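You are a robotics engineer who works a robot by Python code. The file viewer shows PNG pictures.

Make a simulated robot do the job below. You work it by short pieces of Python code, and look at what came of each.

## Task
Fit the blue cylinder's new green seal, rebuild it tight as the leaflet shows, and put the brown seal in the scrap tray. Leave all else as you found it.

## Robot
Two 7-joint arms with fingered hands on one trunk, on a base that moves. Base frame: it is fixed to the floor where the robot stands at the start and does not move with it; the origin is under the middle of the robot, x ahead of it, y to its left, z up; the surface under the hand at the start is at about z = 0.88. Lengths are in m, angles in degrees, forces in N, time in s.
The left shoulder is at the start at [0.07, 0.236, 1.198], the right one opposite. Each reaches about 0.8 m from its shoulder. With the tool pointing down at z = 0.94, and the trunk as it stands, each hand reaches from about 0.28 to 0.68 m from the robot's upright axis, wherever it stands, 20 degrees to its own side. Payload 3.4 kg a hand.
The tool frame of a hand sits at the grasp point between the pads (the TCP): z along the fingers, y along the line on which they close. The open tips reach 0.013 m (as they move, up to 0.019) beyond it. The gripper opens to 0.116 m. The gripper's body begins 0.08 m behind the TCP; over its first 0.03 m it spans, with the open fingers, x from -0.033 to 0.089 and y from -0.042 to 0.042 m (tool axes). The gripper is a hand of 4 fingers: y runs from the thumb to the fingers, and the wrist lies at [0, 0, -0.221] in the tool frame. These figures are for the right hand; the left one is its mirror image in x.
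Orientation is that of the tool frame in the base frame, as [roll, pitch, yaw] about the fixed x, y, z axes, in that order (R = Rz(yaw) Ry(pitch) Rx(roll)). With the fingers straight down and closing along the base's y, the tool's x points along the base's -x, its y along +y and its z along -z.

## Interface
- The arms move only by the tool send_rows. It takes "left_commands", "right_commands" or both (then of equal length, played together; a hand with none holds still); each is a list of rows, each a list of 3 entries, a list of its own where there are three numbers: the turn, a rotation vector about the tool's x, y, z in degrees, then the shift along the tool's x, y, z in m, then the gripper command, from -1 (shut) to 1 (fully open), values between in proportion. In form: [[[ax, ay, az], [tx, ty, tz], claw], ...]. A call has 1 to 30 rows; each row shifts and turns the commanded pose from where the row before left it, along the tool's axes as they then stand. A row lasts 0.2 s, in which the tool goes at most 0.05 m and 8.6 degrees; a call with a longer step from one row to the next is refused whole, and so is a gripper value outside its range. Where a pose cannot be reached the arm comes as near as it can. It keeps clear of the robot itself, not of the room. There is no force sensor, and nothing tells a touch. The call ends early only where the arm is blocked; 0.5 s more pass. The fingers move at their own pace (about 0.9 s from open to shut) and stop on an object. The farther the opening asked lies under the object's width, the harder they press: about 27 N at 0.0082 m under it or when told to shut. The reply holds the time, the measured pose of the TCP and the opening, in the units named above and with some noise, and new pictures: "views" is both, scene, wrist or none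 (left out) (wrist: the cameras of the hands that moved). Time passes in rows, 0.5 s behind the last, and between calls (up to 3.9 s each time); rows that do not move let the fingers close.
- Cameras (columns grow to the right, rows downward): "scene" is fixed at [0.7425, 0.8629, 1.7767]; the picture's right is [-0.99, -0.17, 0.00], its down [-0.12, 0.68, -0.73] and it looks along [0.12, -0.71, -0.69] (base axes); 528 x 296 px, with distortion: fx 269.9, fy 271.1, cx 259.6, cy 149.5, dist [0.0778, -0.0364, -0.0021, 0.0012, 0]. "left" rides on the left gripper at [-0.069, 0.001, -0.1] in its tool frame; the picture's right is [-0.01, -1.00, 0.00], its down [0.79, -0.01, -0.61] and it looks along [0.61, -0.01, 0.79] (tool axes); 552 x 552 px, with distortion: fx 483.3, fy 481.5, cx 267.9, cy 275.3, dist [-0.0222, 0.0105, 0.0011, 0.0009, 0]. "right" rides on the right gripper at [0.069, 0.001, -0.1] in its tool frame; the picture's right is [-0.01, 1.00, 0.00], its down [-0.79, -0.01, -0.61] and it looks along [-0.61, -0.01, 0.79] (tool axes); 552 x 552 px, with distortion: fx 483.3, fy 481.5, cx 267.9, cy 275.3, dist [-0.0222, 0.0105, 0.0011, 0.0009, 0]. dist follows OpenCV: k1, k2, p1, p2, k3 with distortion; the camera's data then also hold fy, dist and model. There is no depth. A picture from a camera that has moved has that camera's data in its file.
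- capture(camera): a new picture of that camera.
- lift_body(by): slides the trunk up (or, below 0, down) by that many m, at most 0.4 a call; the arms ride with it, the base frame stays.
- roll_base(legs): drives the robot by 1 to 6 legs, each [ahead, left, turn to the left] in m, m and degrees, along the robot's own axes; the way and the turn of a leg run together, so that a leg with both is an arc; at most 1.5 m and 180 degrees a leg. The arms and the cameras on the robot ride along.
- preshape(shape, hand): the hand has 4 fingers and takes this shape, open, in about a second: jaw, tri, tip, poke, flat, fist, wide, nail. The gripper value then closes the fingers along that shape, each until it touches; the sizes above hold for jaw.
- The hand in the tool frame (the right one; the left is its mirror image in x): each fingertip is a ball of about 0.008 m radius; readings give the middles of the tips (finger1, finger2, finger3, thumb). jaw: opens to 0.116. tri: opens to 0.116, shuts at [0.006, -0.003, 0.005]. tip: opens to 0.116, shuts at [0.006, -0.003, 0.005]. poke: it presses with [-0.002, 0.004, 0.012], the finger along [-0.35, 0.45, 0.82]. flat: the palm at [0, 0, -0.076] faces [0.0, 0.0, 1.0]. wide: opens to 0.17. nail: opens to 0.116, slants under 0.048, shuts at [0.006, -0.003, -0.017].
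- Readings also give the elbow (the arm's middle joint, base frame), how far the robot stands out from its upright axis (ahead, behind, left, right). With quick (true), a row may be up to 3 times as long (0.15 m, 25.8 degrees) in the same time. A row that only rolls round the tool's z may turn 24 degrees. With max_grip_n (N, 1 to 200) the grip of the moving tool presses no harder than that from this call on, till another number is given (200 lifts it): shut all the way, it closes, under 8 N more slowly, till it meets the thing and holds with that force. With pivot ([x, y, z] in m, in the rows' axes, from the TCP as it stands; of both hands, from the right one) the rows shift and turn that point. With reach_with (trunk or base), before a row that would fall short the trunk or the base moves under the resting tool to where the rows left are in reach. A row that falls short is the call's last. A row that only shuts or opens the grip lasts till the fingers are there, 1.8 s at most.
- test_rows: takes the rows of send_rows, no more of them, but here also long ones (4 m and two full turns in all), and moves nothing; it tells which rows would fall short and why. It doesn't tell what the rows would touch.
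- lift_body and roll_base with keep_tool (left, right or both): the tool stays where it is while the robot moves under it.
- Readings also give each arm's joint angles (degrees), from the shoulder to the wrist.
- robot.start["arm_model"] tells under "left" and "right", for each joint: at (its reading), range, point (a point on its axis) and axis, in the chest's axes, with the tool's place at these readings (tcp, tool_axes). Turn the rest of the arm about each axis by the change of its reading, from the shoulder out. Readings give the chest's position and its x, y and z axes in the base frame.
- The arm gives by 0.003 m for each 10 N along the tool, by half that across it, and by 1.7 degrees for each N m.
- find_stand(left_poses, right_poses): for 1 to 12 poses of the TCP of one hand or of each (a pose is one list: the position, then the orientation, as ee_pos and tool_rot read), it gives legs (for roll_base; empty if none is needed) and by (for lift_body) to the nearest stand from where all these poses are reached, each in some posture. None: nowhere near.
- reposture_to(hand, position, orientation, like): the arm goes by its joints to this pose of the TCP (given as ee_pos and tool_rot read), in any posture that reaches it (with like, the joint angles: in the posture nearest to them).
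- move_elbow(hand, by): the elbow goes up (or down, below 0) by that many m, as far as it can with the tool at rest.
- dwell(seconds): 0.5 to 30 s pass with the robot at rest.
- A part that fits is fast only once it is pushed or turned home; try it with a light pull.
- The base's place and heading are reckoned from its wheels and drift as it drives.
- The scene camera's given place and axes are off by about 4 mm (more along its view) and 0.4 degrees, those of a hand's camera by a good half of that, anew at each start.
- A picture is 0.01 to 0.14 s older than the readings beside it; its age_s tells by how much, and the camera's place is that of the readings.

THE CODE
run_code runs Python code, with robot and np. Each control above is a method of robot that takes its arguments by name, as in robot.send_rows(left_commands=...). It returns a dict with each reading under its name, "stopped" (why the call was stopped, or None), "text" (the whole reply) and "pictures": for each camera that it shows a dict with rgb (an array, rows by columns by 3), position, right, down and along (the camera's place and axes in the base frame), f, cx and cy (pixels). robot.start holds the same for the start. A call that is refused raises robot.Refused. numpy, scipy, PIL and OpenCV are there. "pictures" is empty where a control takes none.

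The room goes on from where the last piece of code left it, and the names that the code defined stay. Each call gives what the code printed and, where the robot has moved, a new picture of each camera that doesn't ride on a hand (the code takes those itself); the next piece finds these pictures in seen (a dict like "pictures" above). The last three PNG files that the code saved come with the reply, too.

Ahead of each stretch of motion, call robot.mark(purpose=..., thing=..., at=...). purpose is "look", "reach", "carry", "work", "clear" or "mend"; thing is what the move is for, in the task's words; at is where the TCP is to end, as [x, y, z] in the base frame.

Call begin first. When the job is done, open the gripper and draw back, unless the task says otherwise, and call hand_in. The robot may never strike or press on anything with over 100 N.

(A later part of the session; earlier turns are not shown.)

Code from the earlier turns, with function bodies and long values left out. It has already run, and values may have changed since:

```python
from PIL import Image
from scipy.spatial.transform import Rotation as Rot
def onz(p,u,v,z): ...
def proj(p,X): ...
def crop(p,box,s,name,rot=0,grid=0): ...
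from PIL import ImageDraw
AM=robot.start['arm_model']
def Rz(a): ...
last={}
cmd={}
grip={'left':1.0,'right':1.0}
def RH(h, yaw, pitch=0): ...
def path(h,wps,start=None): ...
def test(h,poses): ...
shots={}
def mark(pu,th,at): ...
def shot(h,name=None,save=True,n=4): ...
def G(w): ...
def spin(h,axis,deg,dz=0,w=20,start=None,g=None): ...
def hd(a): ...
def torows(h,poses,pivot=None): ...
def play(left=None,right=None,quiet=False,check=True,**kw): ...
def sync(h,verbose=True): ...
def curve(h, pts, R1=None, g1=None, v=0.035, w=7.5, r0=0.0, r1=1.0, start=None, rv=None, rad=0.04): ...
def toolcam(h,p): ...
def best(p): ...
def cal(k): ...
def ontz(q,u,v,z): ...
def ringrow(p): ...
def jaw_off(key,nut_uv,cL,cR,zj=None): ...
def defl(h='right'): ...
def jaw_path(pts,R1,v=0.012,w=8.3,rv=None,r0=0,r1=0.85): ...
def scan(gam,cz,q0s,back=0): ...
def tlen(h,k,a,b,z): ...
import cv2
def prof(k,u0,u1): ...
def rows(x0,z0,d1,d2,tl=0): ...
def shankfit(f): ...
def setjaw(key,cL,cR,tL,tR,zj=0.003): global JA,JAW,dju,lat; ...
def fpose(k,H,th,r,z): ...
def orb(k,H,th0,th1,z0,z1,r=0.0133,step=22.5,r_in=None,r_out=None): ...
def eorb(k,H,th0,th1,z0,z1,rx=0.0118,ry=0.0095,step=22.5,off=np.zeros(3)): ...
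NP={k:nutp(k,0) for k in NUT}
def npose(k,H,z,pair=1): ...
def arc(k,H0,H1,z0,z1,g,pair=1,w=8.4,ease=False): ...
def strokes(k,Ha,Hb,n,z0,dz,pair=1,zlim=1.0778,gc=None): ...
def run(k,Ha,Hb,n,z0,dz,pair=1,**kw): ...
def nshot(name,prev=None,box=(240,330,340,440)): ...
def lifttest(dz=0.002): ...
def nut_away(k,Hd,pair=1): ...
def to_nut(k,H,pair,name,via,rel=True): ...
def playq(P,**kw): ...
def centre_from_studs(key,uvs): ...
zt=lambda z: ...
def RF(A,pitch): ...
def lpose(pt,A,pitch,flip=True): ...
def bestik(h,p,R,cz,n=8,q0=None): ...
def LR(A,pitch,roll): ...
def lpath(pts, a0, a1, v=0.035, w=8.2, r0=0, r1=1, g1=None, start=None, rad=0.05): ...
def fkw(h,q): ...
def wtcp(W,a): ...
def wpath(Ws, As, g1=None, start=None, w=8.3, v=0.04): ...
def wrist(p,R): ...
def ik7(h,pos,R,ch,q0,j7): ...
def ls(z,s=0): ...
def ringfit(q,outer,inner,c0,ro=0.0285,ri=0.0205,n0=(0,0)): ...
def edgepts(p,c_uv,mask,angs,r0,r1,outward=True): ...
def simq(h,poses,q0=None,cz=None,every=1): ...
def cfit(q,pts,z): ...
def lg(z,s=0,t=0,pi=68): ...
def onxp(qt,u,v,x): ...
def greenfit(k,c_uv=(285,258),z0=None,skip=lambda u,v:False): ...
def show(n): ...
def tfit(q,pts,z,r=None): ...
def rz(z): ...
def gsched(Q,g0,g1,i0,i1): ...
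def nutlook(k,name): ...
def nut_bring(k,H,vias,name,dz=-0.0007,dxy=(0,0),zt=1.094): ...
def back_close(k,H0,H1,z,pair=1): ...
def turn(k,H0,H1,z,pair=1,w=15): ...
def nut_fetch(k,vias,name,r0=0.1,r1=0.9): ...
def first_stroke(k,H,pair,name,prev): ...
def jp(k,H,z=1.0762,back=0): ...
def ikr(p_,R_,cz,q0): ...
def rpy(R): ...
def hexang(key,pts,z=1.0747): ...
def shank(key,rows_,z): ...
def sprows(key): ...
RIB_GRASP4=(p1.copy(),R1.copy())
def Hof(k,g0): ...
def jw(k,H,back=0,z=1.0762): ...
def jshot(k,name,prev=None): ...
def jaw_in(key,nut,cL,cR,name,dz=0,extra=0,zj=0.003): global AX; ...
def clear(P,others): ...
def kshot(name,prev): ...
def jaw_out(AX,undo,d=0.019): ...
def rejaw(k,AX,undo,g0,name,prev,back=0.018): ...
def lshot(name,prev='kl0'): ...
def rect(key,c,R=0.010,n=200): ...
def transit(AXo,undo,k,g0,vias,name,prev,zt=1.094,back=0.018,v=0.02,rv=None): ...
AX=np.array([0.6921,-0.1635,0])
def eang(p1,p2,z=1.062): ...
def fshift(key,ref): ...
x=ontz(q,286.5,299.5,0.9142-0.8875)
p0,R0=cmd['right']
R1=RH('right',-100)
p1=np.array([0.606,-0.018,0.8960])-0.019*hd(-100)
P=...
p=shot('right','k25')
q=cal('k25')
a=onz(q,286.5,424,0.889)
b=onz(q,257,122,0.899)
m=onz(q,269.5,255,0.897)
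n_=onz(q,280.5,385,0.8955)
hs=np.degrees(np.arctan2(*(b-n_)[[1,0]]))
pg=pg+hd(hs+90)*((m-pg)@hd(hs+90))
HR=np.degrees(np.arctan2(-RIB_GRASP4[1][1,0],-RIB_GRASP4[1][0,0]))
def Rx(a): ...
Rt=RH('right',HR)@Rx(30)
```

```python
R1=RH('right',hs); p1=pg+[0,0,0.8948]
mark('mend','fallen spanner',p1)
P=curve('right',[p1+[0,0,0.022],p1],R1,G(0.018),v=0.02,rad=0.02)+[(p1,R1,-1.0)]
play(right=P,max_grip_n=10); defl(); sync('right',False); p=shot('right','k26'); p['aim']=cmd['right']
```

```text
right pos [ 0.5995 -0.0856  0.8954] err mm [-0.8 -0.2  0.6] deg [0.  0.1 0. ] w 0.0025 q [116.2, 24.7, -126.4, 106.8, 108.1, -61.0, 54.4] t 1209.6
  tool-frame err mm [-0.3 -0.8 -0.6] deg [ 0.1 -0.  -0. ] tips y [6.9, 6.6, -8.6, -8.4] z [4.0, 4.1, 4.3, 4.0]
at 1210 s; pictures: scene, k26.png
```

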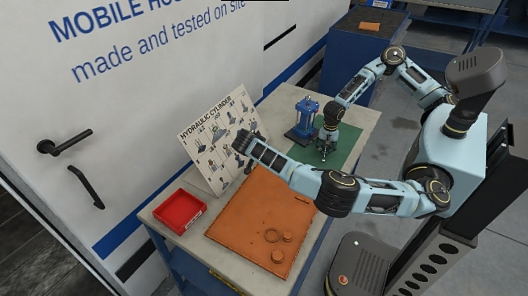

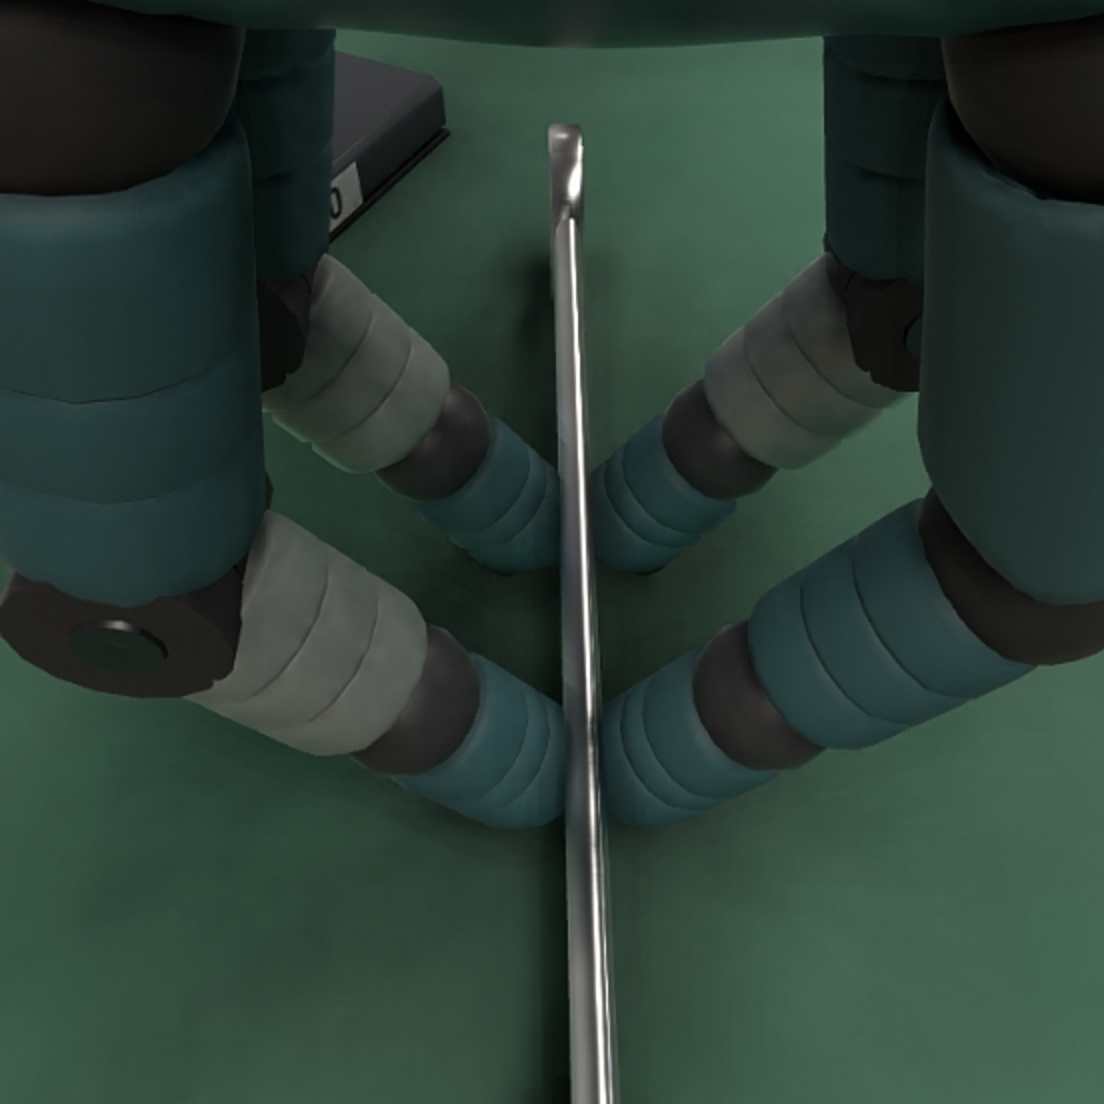

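```python
p0,R0=cmd['right']; SC=np.array([0,-0.0007,0.005])
tgt=RIB_GRASP4[0]*[1,1,0]+0.003*hd(HR-90)+[0,0,0.8995]
pts=[p0+R0@SC+[0,0,0.035],np.array([0.61,-0.02,0.945]),tgt+[-0.01,-0.03,0.045],tgt+[0,0,0.012]]
Q=curve('right',pts,R0,v=0.014,start=(p0+R0@SC,R0,-1),rad=0.03); n=len(Q); print(n)
P=[]
for i,(p,R,g) in enumerate(Q):
    f=np.clip((i-3.5)/(n-5.5),0,1); t_=np.clip((i-0.45*n)/(0.55*n-1),0,1)
    R=RH('right',hs+(HR-hs)*f)@Rx(30*t_); P.append((p-R@SC,R,-1.0))
print(max(np.linalg.norm(r[0]) for r in torows('right',P)))
for p,R,g in P[::2]: jw_=p+R@[-0.095,0,0]; print(p.round(3),round(np.linalg.norm(jw_[:2]-[0.705,-0.195])*1000))
test('right',P)
```

```text
24
9.270349171910778
[ 0.601 -0.085  0.899] 114
[ 0.601 -0.083  0.922] 114
[ 0.605 -0.061  0.937] 110
[ 0.609 -0.034  0.945] 98
[ 0.615 -0.008  0.949] 115
[0.624 0.018 0.95 ] 156
[0.633 0.045 0.95 ] 208
[0.642 0.071 0.95 ] 265
[0.651 0.097 0.949] 321
[0.659 0.123 0.947] 373
[0.667 0.146 0.936] 416
[0.671 0.161 0.919] 445
every row is in reach
right fingertips at the last pose, as now bent (base frame): [[0.661, 0.147, 0.908], [0.674, 0.183, 0.909], [0.686, 0.178, 0.916], [0.673, 0.142, 0.916]]
at 1210 s; pictures: scene
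```

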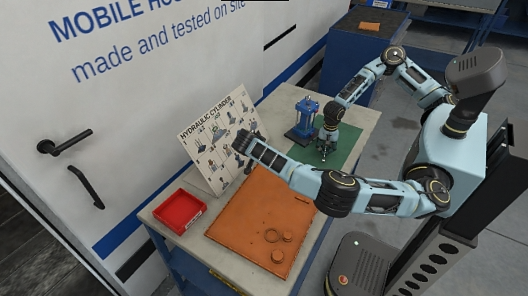

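```python
Q=curve('right',pts,R0,v=0.0127,start=(p0+R0@SC,R0,-1),rad=0.03); n=len(Q); print(n)
P=[]
for i,(p,R,g) in enumerate(Q):
    f=np.clip((i-3)/(n-5),0,1); t_=np.clip((i-0.4*n)/(0.6*n-1),0,1)
    R=RH('right',hs+(HR-hs)*f)@Rx(30*t_); P.append((p-R@SC,R,-1.0))
print(max(np.linalg.norm(r[0]) for r in torows('right',P)))
mark('mend','spanner to the ribs',tgt)
play(right=P); defl(); sync('right',False); p=shot('right','k27'); p['aim']=cmd['right']
```

```text
26
8.138051436856268
right pos [0.6717 0.1637 0.9143] err mm [-0.  -0.1 -1.2] deg [0.  0.3 0. ] w 0.0018 q [104.1, -20.0, -108.5, 83.8, 76.1, -75.5, -72.6] t 1215.4
  tool-frame err mm [0.1 0.6 1. ] deg [-0.3  0.1 -0.1] tips y [6.9, 6.6, -8.6, -8.2] z [4.0, 4.1, 4.3, 4.0]
at 1215 s; pictures: scene, k27.png
```

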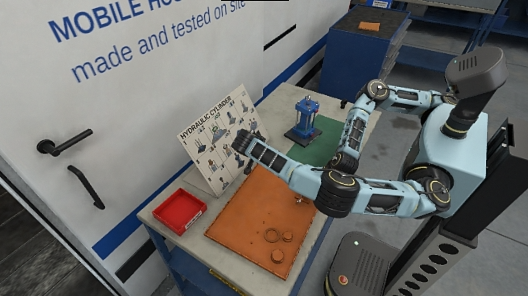

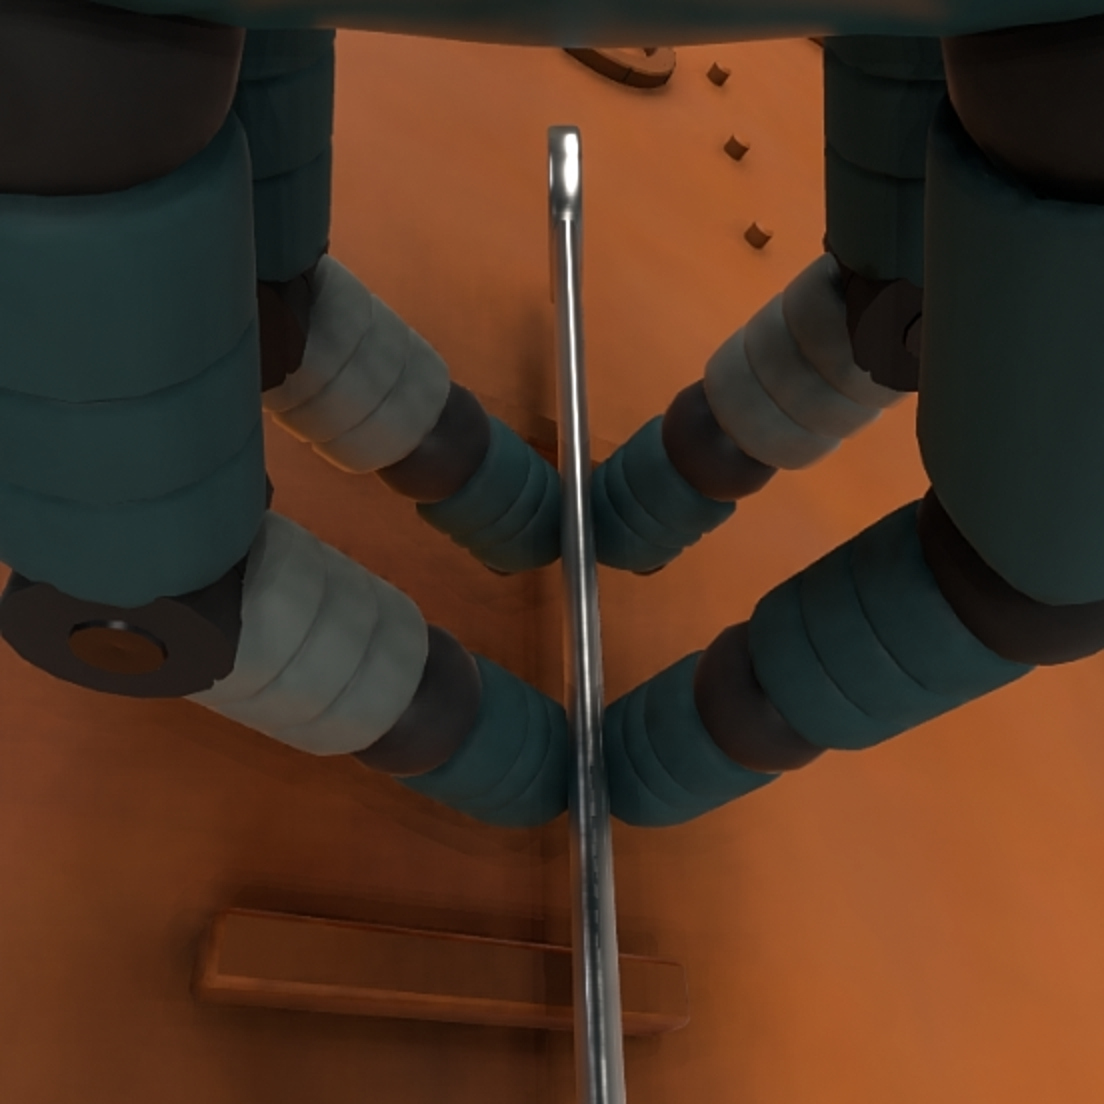

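```python
p0,R0=cmd['right']; t1=tgt+[0,0,0.0005]
P=path('right',[dict(p=t1-R0@SC,n=3)])
for i,(tl,w) in enumerate([(28,0.008),(24,0.013),(19,0.018),(13,0.023),(6,0.028),(0,0.030)]):
    R=RH('right',HR)@Rx(tl); P.append((t1+hd(HR+90)*0.0006*(i+1)+[0,0,0.0001*i]-R@SC,R,G(w)))
play(right=P,max_grip_n=6); defl(); sync('right',False); p=shot('right','k28'); p['aim']=cmd['right']
```

```text
right pos [0.6705 0.1657 0.906 ] err mm [-0.1  1.5  0.5] deg [-0.2  0.2 -0.2] w 0.0315 q [89.9, -19.8, -96.4, 59.0, 93.2, -84.6, -101.9] t 1217.9
  tool-frame err mm [-1.4  0.6 -0.5] deg [-0.1  0.3  0.2] tips y [22.4, 24.7, -24.2, -23.0] z [4.9, 4.2, 4.4, 3.2]
at 1218 s; pictures: scene, k28.png
```

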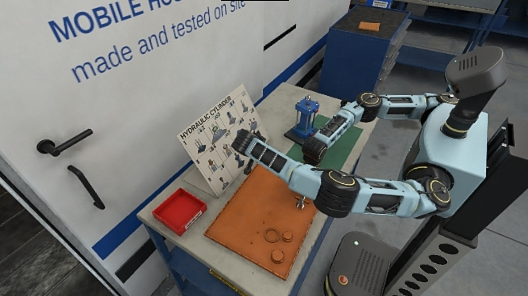

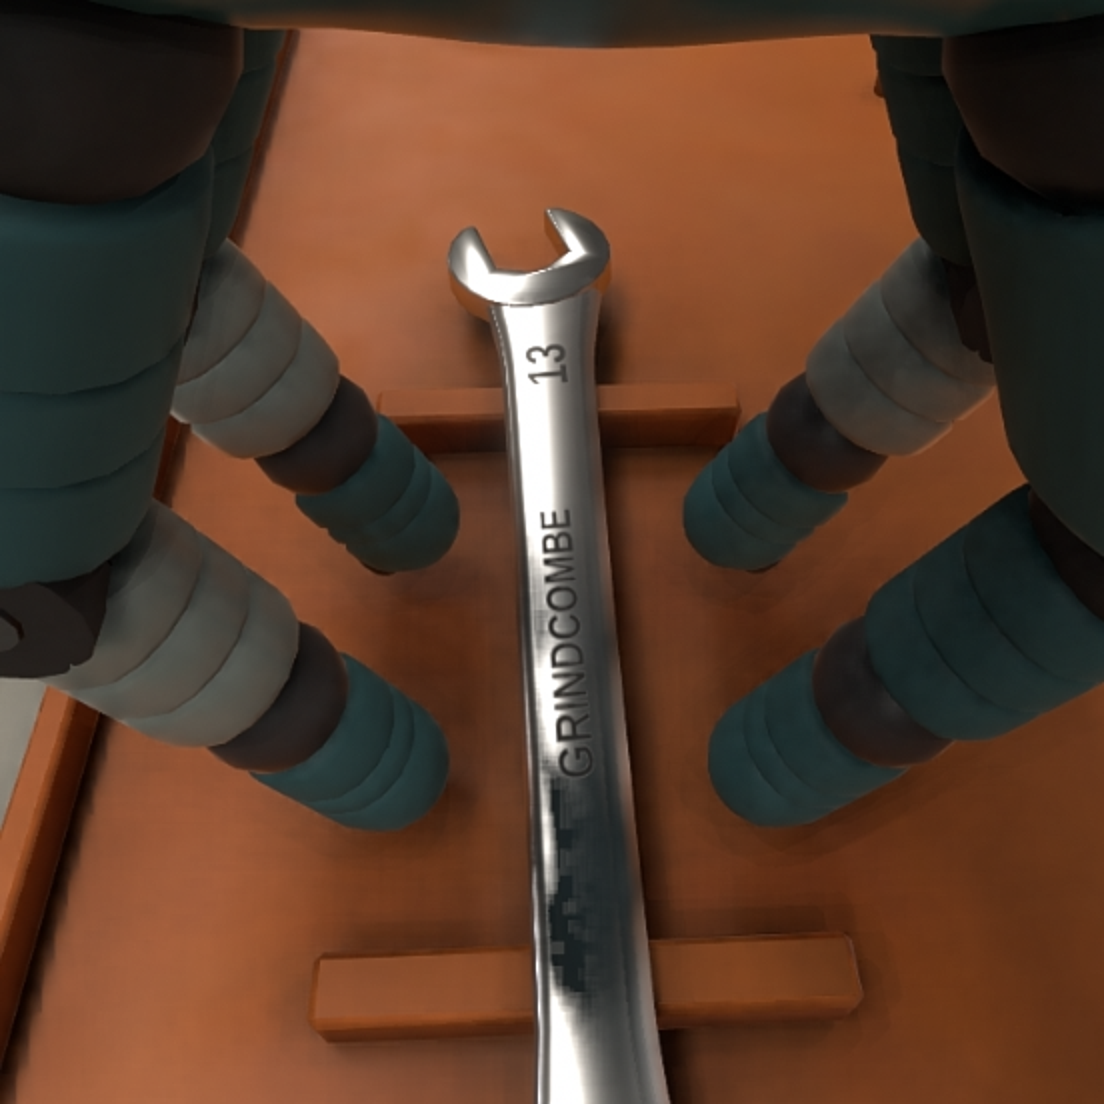

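```python
def rectsp(key,z,x0=-0.105,x1=0.05,w=0.022,s=5000):
    q=toolcam('right',shots[key]); xs=np.arange(x0,x1,1/s); ys=np.arange(w,-w,-1/s)
    X=np.stack(np.broadcast_arrays(xs[:,None],ys[None,:],z),-1); uv=proj(q,X.reshape(-1,3)).reshape(len(xs),len(ys),2).astype(np.float32)
    return cv2.remap(shots[key]['rgb'],uv[...,0],uv[...,1],cv2.INTER_CUBIC)
ims=[rectsp('sp7',0.0045),rectsp('k28',0.0087),rectsp('r71',0.0045),rectsp('r101',0.0045)]
Wd=Image.fromarray(np.hstack(ims)).resize((4*440,1550),Image.BICUBIC); d=ImageDraw.Draw(Wd)
for x in range(-100,50,10): d.line([(0,(x+105)*10),(10,(x+105)*10)],fill='yellow'); d.text((12,(x+105)*10-5),str(x),fill='yellow')
for k in range(4): d.line([(440*k+220,0),(440*k+220,1550)],fill=(0,255,255))
Wd.save('rsp.png'); print([(k,shots[k]['tcp'][2],shots[k]['cmd'][0][2]) for k in ['sp7','k28','r71','r101','sp3']])
```

```text
[('sp7', np.float64(0.9012), np.float64(0.9014750000000001)), ('k28', np.float64(0.906), np.float64(0.9053249648199847)), ('r71', np.float64(0.901), np.float64(0.9008)), ('r101', np.float64(0.9006), np.float64(0.9005250187329811)), ('sp3', np.float64(0.8999), np.float64(0.90125))]
at 1218 s; pictures: rsp.png
```

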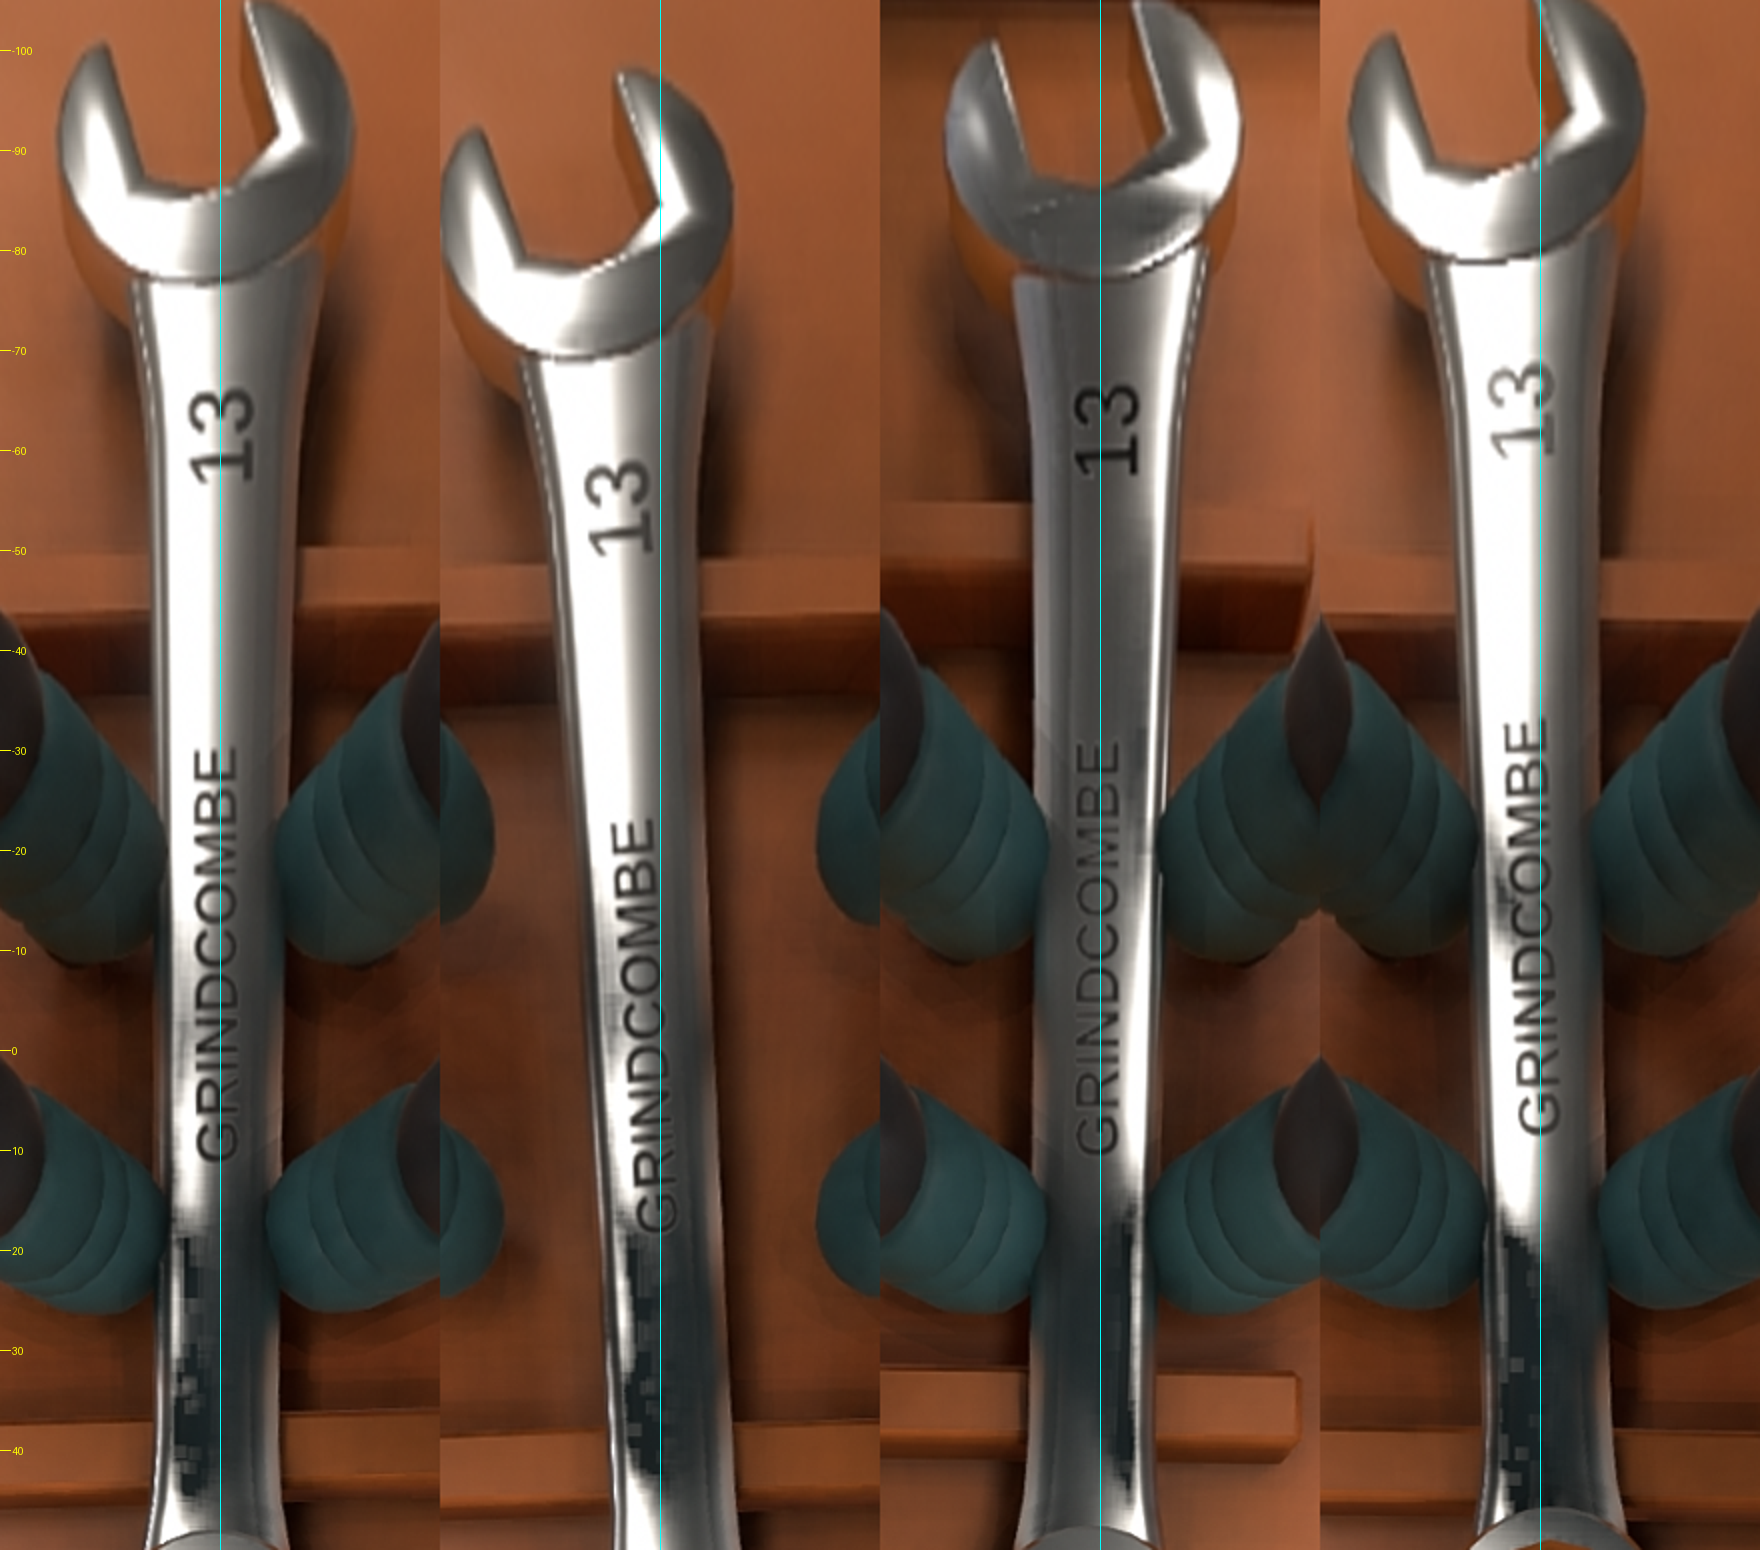

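```python
p0,R0=cmd['right']; p1=p0+R0@np.array([0.0063,0.00055,0.0039]); R1=Rz(3.6)@R0
mark('reach','spanner',p1)
play(right=path('right',[dict(p=p1,R=R1,g=G(0.019),n=3)]),max_grip_n=6); defl(); sync('right',False); p=shot('right','k29',save=False); p['aim']=cmd['right']
def rsp(keys,name,zs=None):
    ims=[rectsp(k,0.0045 if zs is None else zs[i]) for i,k in enumerate(keys)]
    Wd=Image.fromarray(np.hstack(ims)).resize((len(ims)*440,1550),Image.BICUBIC); d=ImageDraw.Draw(Wd)
    for x in range(-100,50,10): d.line([(0,(x+105)*10),(10,(x+105)*10)],fill='yellow'); d.text((12,(x+105)*10-5),str(x),fill='yellow')
    for k in range(len(ims)): d.line([(440*k+220,0),(440*k+220,1550)],fill=(0,255,255))
    Wd.save(name)
rsp(['sp7','k29','sp3','sp2'],'rsp2.png')
def ribs(key):
    im=rectsp(key,0.0085).astype(float).sum(2); pr=np.r_[im[:,5:60].mean(1)]+im[:,160:215].mean(1); d=np.gradient(pr)
    def pk(a,b,sg):
        i=a+np.argmax(sg*d[a:b]); y=sg*d[i-1:i+2]; return i+0.5*(y[0]-y[2])/(y[0]-2*y[1]+y[2])
    a=pk(240,330,-1); b=pk(660,735,1); return round(a/5,2),round(b/5,2),round((b-a)/5,2)
for k in ['sp7','sp3','sp2','sp6','r101','r71','k28','k29']: print(k,ribs(k),shots[k]['tcp'][2])
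```

```text
right pos [0.6685 0.1579 0.9012] err mm [ 0.6 -1.3 -0.2] deg [-0.1  0.1 -0.3] w 0.0202 q [89.5, -18.0, -96.6, 61.3, 92.7, -84.2, -104.9] t 1219.1
  tool-frame err mm [ 1.1 -0.9  0.2] deg [-0.1  0.2  0.3] tips y [14.6, 15.1, -15.6, -15.7] z [3.0, 3.1, 2.9, 2.7]
sp7 (np.float64(56.96), np.float64(141.24), np.float64(84.28)) 0.9012
sp3 (np.float64(55.5), np.float64(140.99), np.float64(85.5)) 0.8999
sp2 (np.float64(56.42), np.float64(141.52), np.float64(85.1)) 0.9002
sp6 (np.float64(56.61), np.float64(141.24), np.float64(84.63)) 0.9011
r101 (np.float64(57.75), np.float64(141.94), np.float64(84.2)) 0.9006
r71 (np.float64(51.98), np.float64(135.79), np.float64(83.81)) 0.901
k28 (np.float64(62.53), np.float64(143.62), np.float64(81.09)) 0.906
k29 (np.float64(49.38), np.float64(134.15), np.float64(84.77)) 0.9012
at 1219 s; pictures: scene, rsp2.png
```

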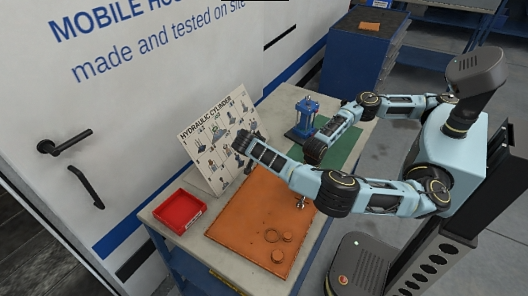

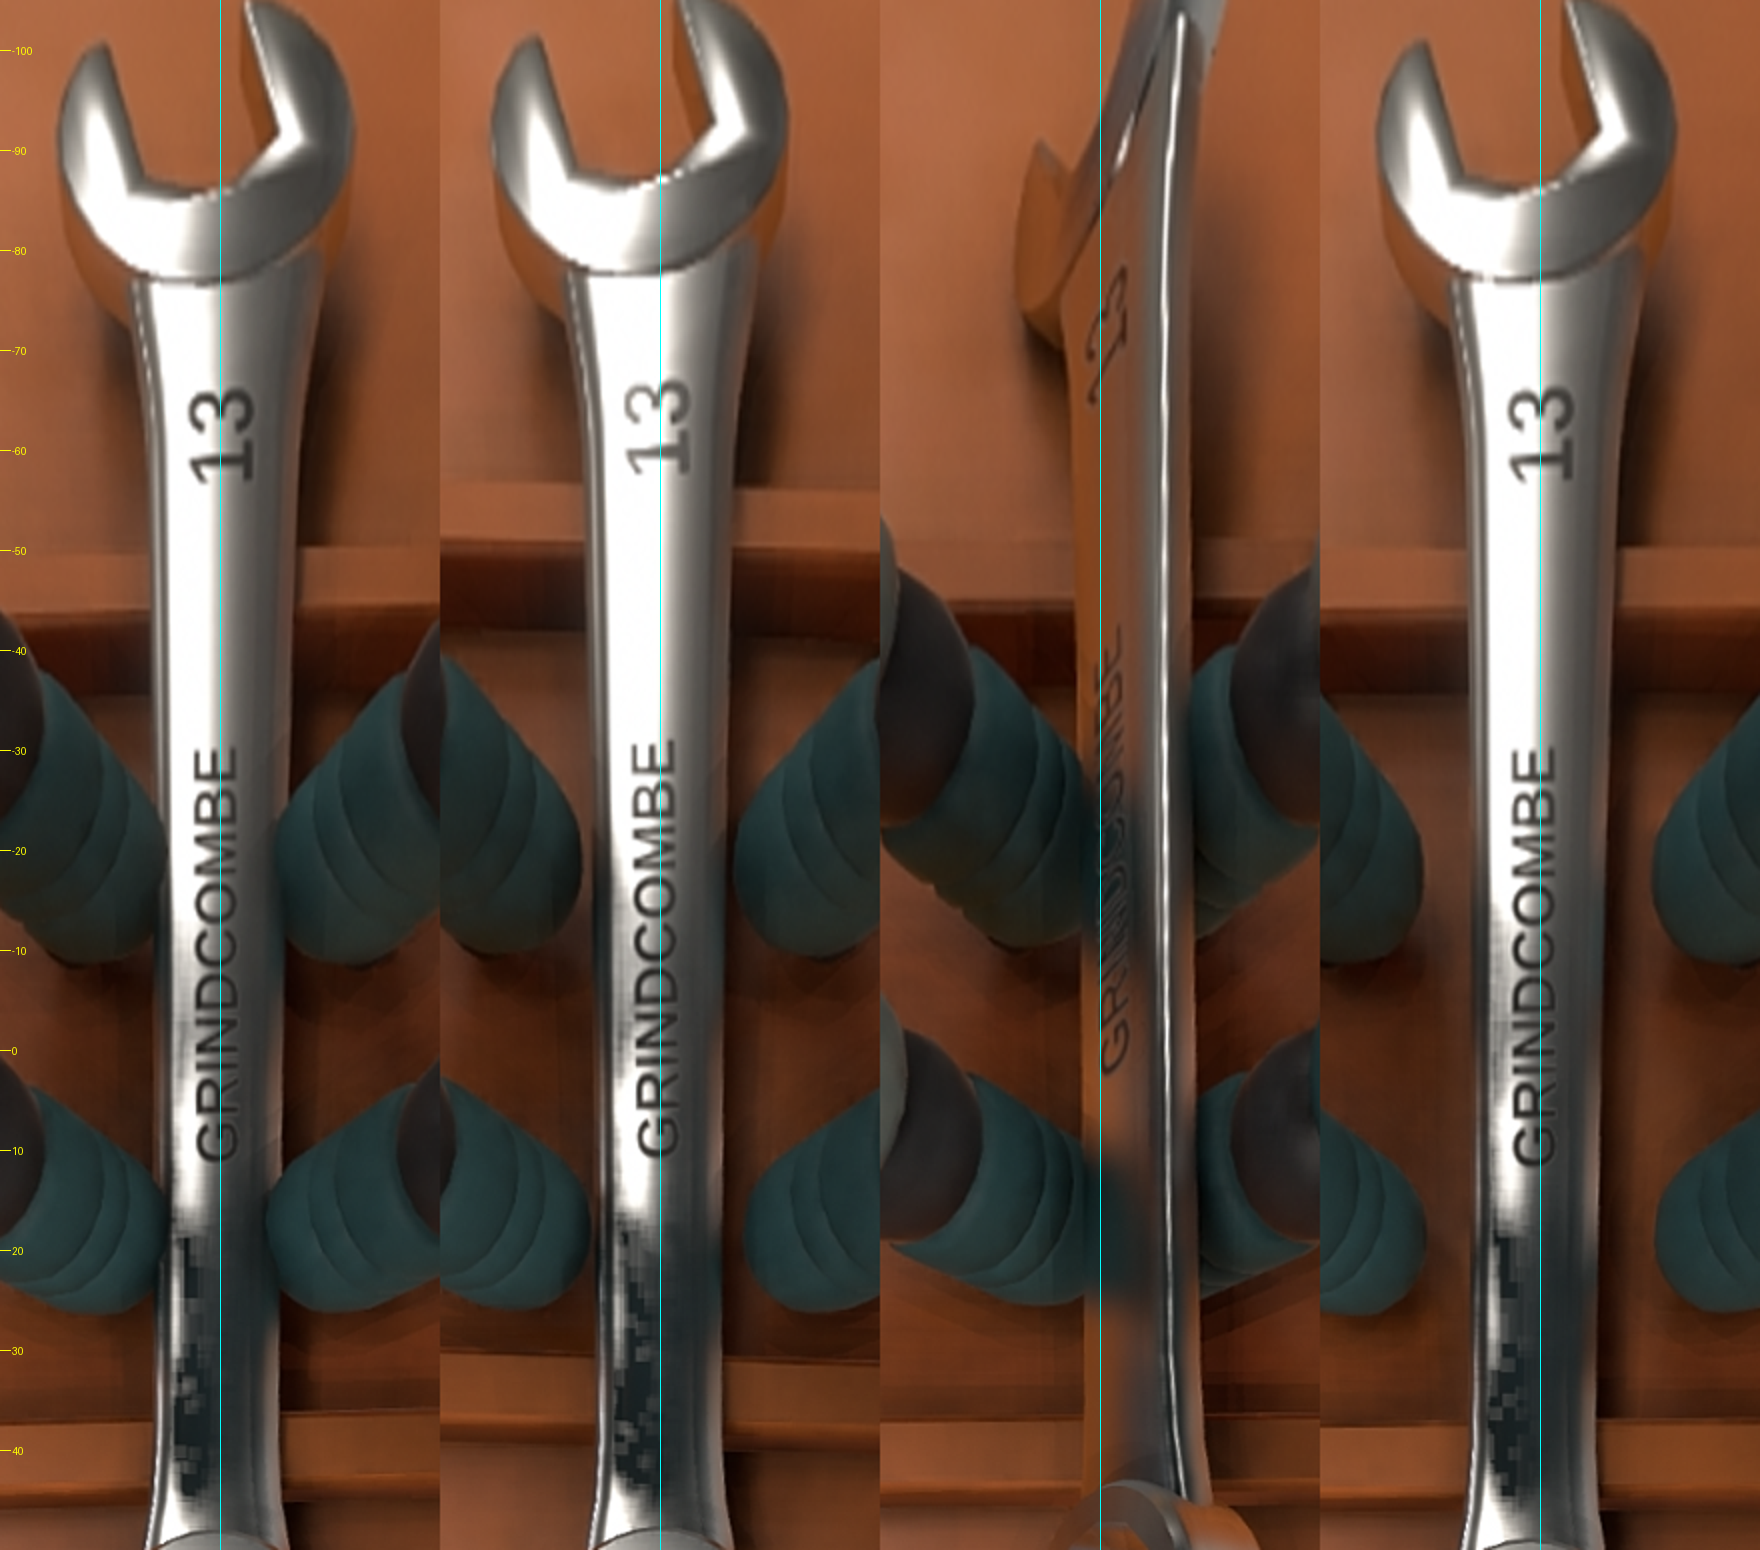

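```python
p1,R1=cmd['right']; p1=p1+[0,0,0.0007]
play(right=[(p1,R1,grip['right']),(p1,R1,G(0.0155)),(p1,R1,-1.0),(p1,R1,-1.0)],max_grip_n=6); defl()
p=shot('right','k30',save=False); p['aim']=cmd['right']; rsp(['sp7','k30'],'rsp3.png'); print(ribs('k30')); RIB_GRASP5=(p1.copy(),R1.copy())
crop(p,(235,70,325,130),12,'k30c.png',grid=5)
```

```text
right pos [0.6683 0.158  0.9017] err mm [ 0.1 -1.2  0.5] deg [-0.2  0.2 -0.3] w 0.0143 q [89.5, -18.0, -96.6, 61.4, 92.7, -84.3, -104.8] t 1220.6
  tool-frame err mm [ 1.1 -0.4 -0.5] deg [-0.1  0.2  0.3] tips y [12.0, 13.1, -13.5, -13.1] z [2.4, 4.3, 4.2, 4.5]
(np.float64(49.95), np.float64(134.39), np.float64(84.45))
at 1221 s; pictures: scene, rsp3.png, k30c.png
```

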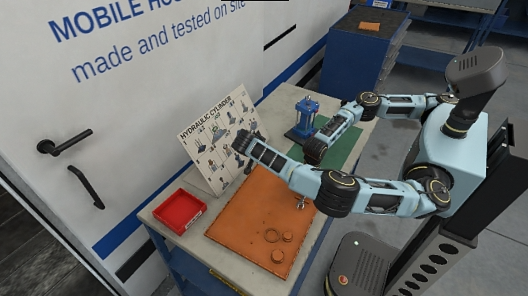

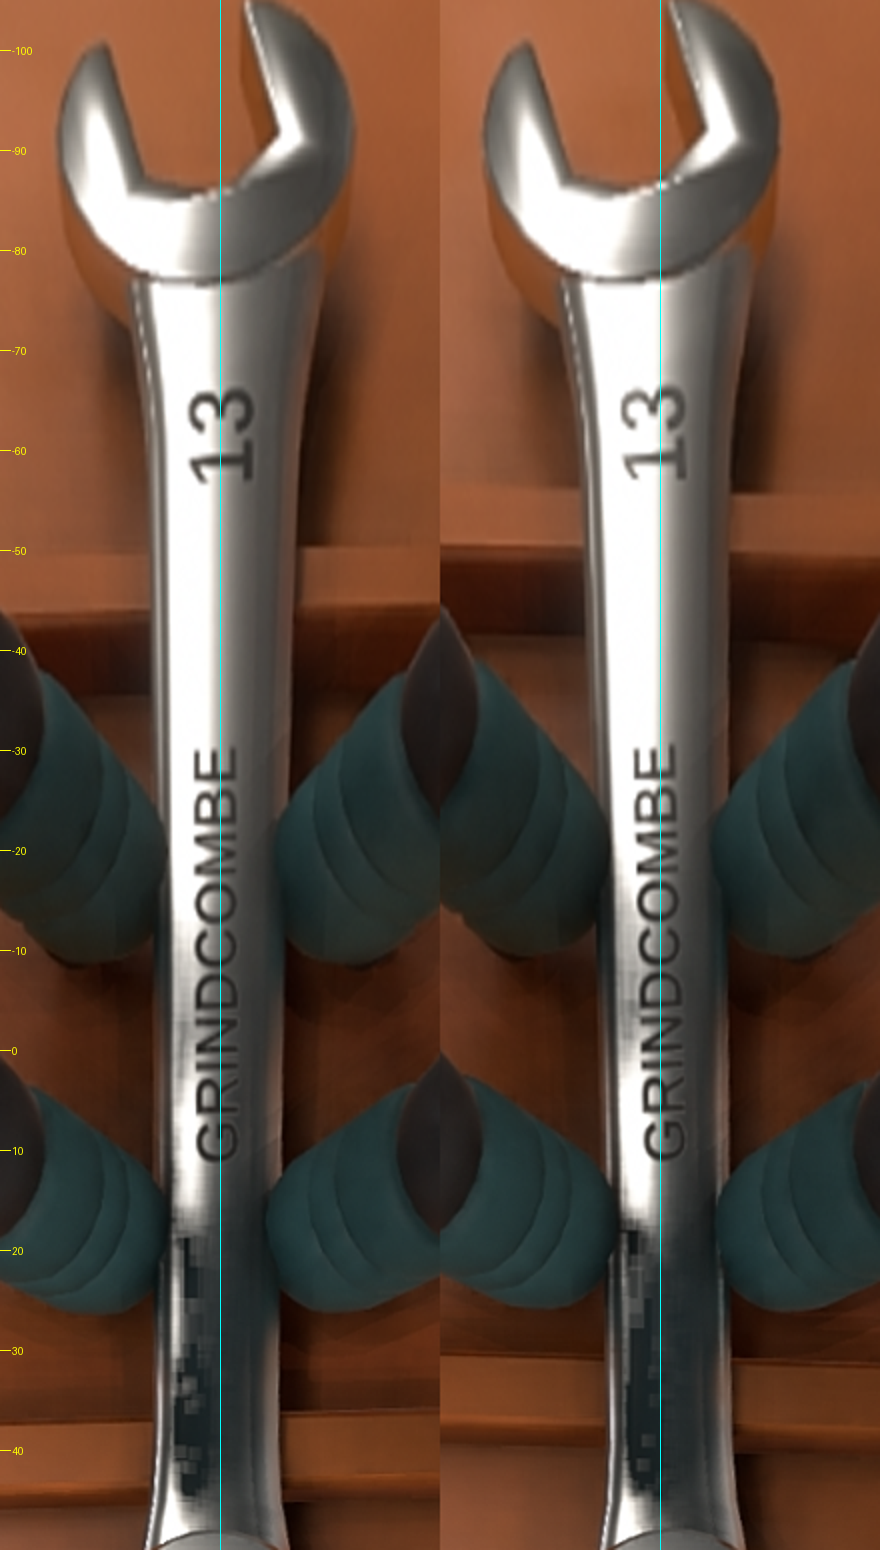

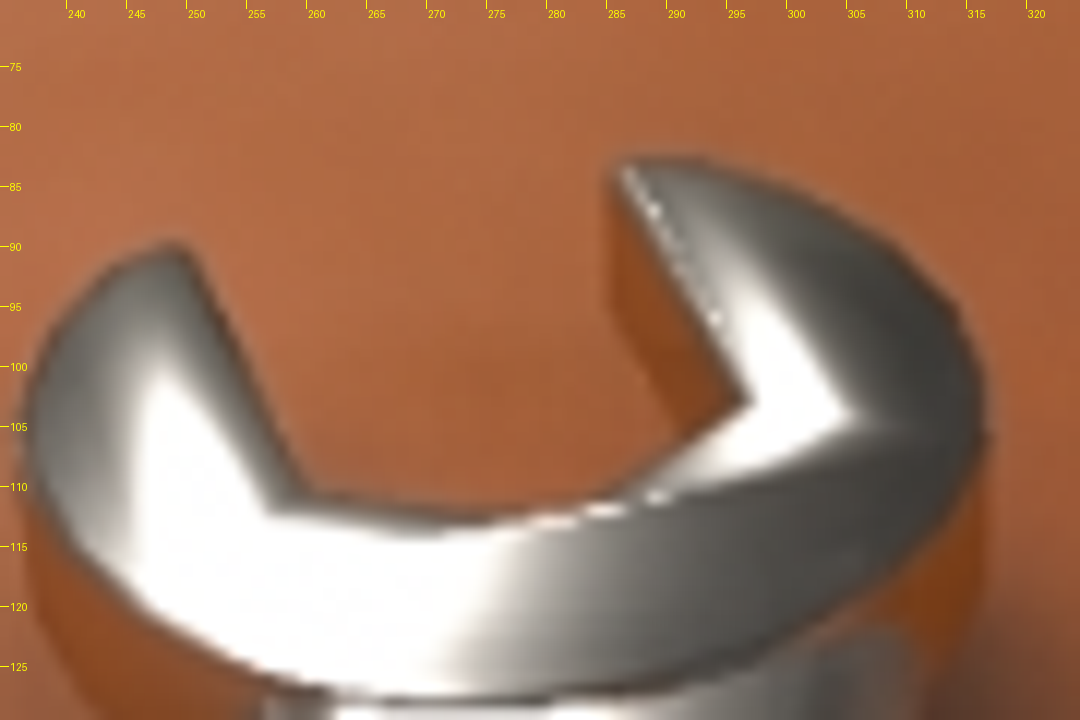

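```python
j,a1,a2=setjaw('k30',(260,110.3),(297,103),(250,89.7),(285.8,82.8))
JA=16.8; dju=np.array([-np.cos(np.radians(JA)),np.sin(np.radians(JA)),0]); lat=np.array([dju[1],-dju[0],0]); JAW=(j+0.00375*dju)*[1,1,0]; print(JAW)
for k in NP: NP[k]=NP[k]+[-0.0005,0.0003,0]
ZJ=1.0758; H=Hof('NR',258); print(H)
p0,R0=cmd['right']; e=jw('NR',H,0.018,ZJ)
pts=[p0+R0@JAW+[0,0,0.10],np.array([0.655,0.02,1.10]),np.array([0.630,-0.20,1.097]),e+0.016*hd(H+180+JA)+[0,0,0.010],e]
P=[(p0+[0,0,d],R0,-1.0) for d in (0.003,0.010)]
Q=curve('right',pts,RH('right',H),v=0.035,w=8,start=(P[-1][0]+R0@JAW,R0,-1),rad=0.03,r0=0.2,r1=0.8)
P+=[(p-R@JAW,R,g) for p,R,g in Q]; print(len(P))
mark('carry','spanner to the third nut',P[-1][0])
play(right=P); defl(); jshot('NR','k31','k11')
```

```text
jaw angle 16.7 18.2 width 0.0141 centre [-0.0913  0.0031  0.003 ]
[-0.09124529  0.00326213  0.        ]
61.2
22
right pos [ 0.6195 -0.3048  1.0781] err mm [-0.2 -1.1  2.3] deg [0.1 0.  0.2] w 0.0145 q [105.9, 48.0, -87.5, 80.2, 98.3, -105.6, -138.6] t 1226.3
  tool-frame err mm [ 1.1 -0.4 -2.3] deg [-0.1 -0.1 -0.2] tips y [12.0, 11.7, -13.5, -13.1] z [2.4, 2.9, 4.2, 4.5]
pred nut [[263.   73.1]] H 61.1
at 1226 s; pictures: scene, a.png
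```

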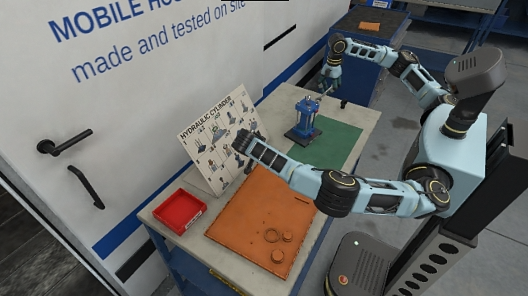

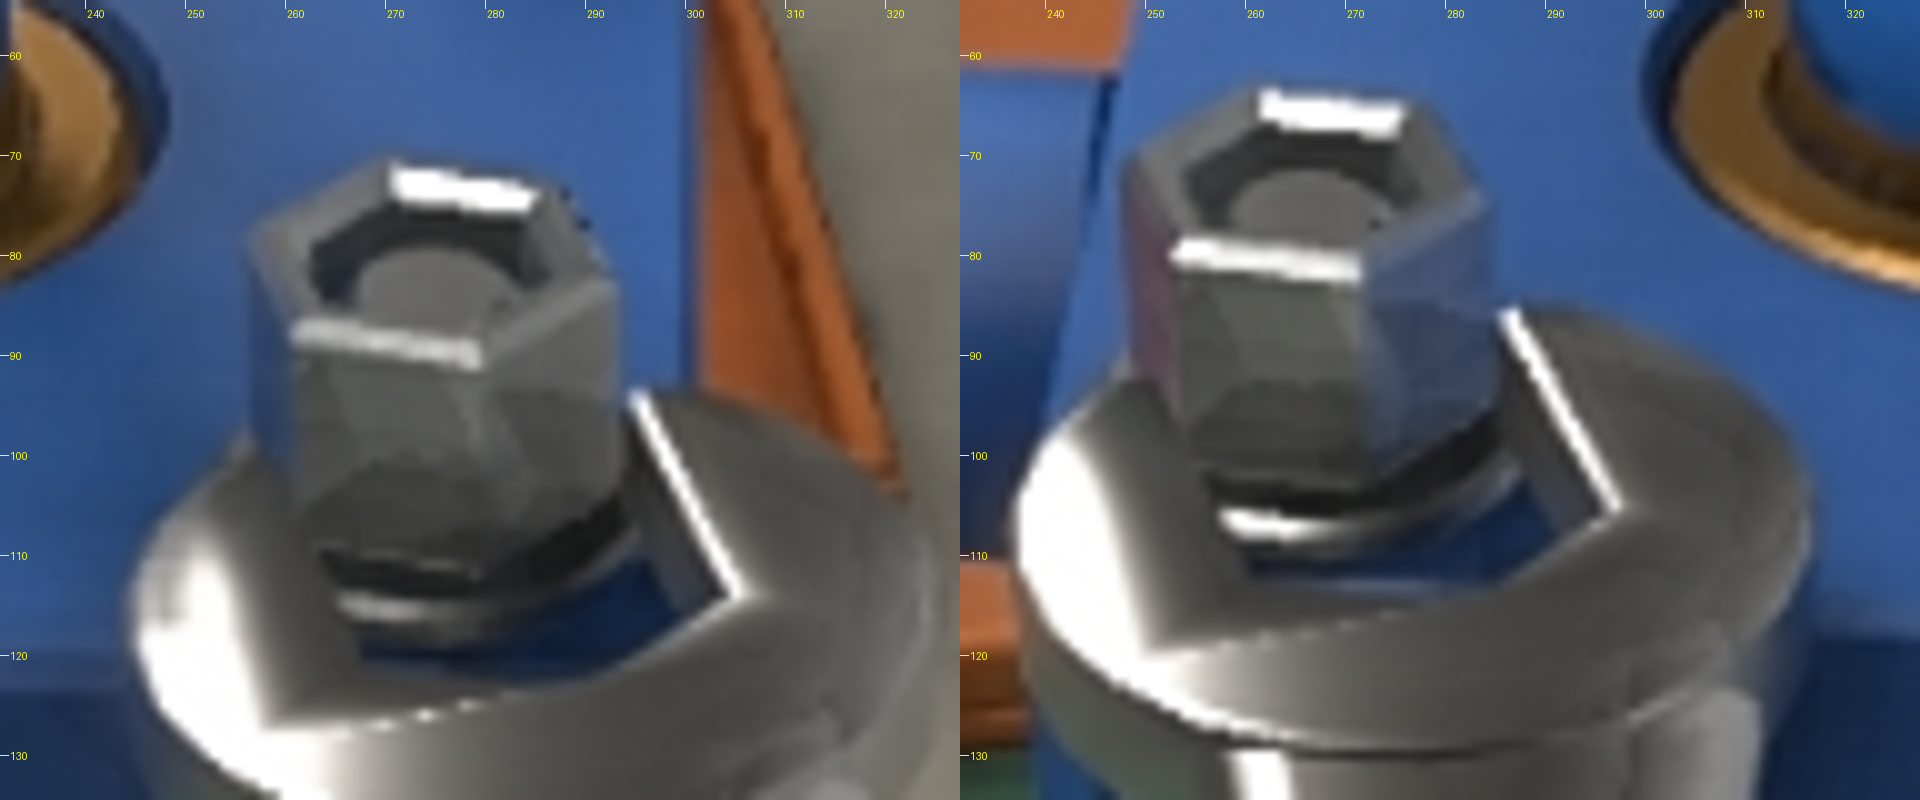

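```python
print(hexang('k31',[(247.7,70),(261,62.5),(277.5,64),(284,74),(271.3,82),(252.7,80)]))
jaw_off('k31',(265.7,71.9),(260.2,112),(297.3,105.3),0.0038)
print(AM['right']['range']); print(cmd['right'][0],best(shots['k31'])[0],last['chest position'])
pe=jp('NR',61.2,ZJ); test('right',[(*pe,-1)]+spin('right',NP['NR'],-135,w=8,start=(*pe,-1)))
clear(spin('right',NP['NR'],-150,w=30,start=(*pe,-1)),['FR','NL'])
```

```text
(np.float64(19.5), array([ 0.6658, -0.2044]), np.float64(7.3), np.float64(0.41))
nut-jaw along 19.2 left -1.67 jaw [-0.0912  0.0032  0.0038]
[[-66.0, 170.0], [-23.0, 147.0], [-147.0, 147.0], [2.0, 144.0], [-164.0, 164.0], [-115.0, 115.0], [-172.0, 172.0]]
[ 0.61884639 -0.3042567   1.07700007] [ 0.61904933 -0.30443646  1.07725155] [0.2294, 0.1466, 1.1557]
every row is in reach
right fingertips at the last pose, as now bent (base frame): [[0.642, -0.097, 1.073], [0.653, -0.133, 1.073], [0.629, -0.14, 1.072], [0.618, -0.103, 1.072]]
46.2 [('FR', np.float64(77.4), np.float64(43.0)), ('NL', np.float64(115.2), np.float64(44.5))]
16.2 [('FR', np.float64(97.9), np.float64(43.0)), ('NL', np.float64(105.6), np.float64(44.5))]
-13.8 [('FR', np.float64(110.8), np.float64(43.0)), ('NL', np.float64(87.8), np.float64(44.5))]
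-43.8 [('FR', np.float64(113.5), np.float64(43.0)), ('NL', np.float64(63.2), np.float64(43.6))]
-73.8 [('FR', np.float64(103.6), np.float64(43.0)), ('NL', np.float64(33.9), np.float64(30.5))]
-88.8 [('FR', np.float64(95.6), np.float64(43.0)), ('NL', np.float64(18.5), np.float64(19.1))]
at 1226 s; pictures: scene
```

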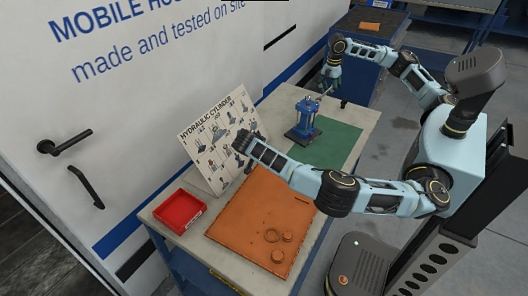

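```python
jaw_in('k31',(265.7,71.9),(260.2,112),(297.3,105.3),'k32',zj=0.0038,extra=0.0004,dz=-0.0011); print(AX,NP['NR'],fshift('k32','k1'))
q=shot('left','kl14',save=False); q['aim']=cmd['left']
```

```text
nut-jaw along 19.2 left -1.67 jaw [-0.0912  0.0032  0.0038]
  tool-frame err mm [-0.4  0.2 -0.3] deg [-0.1 -0.2 -0.2] tips y [12.0, 11.7, -13.5, -13.1] z [2.4, 2.9, 4.2, 4.5]
[ 0.66595035 -0.20458267  1.07598306] [ 0.66451459 -0.20455599  0.        ] [(np.int64(270), np.int64(311)), (np.int64(267), np.int64(304))]
at 1228 s; pictures: scene, a.png
```

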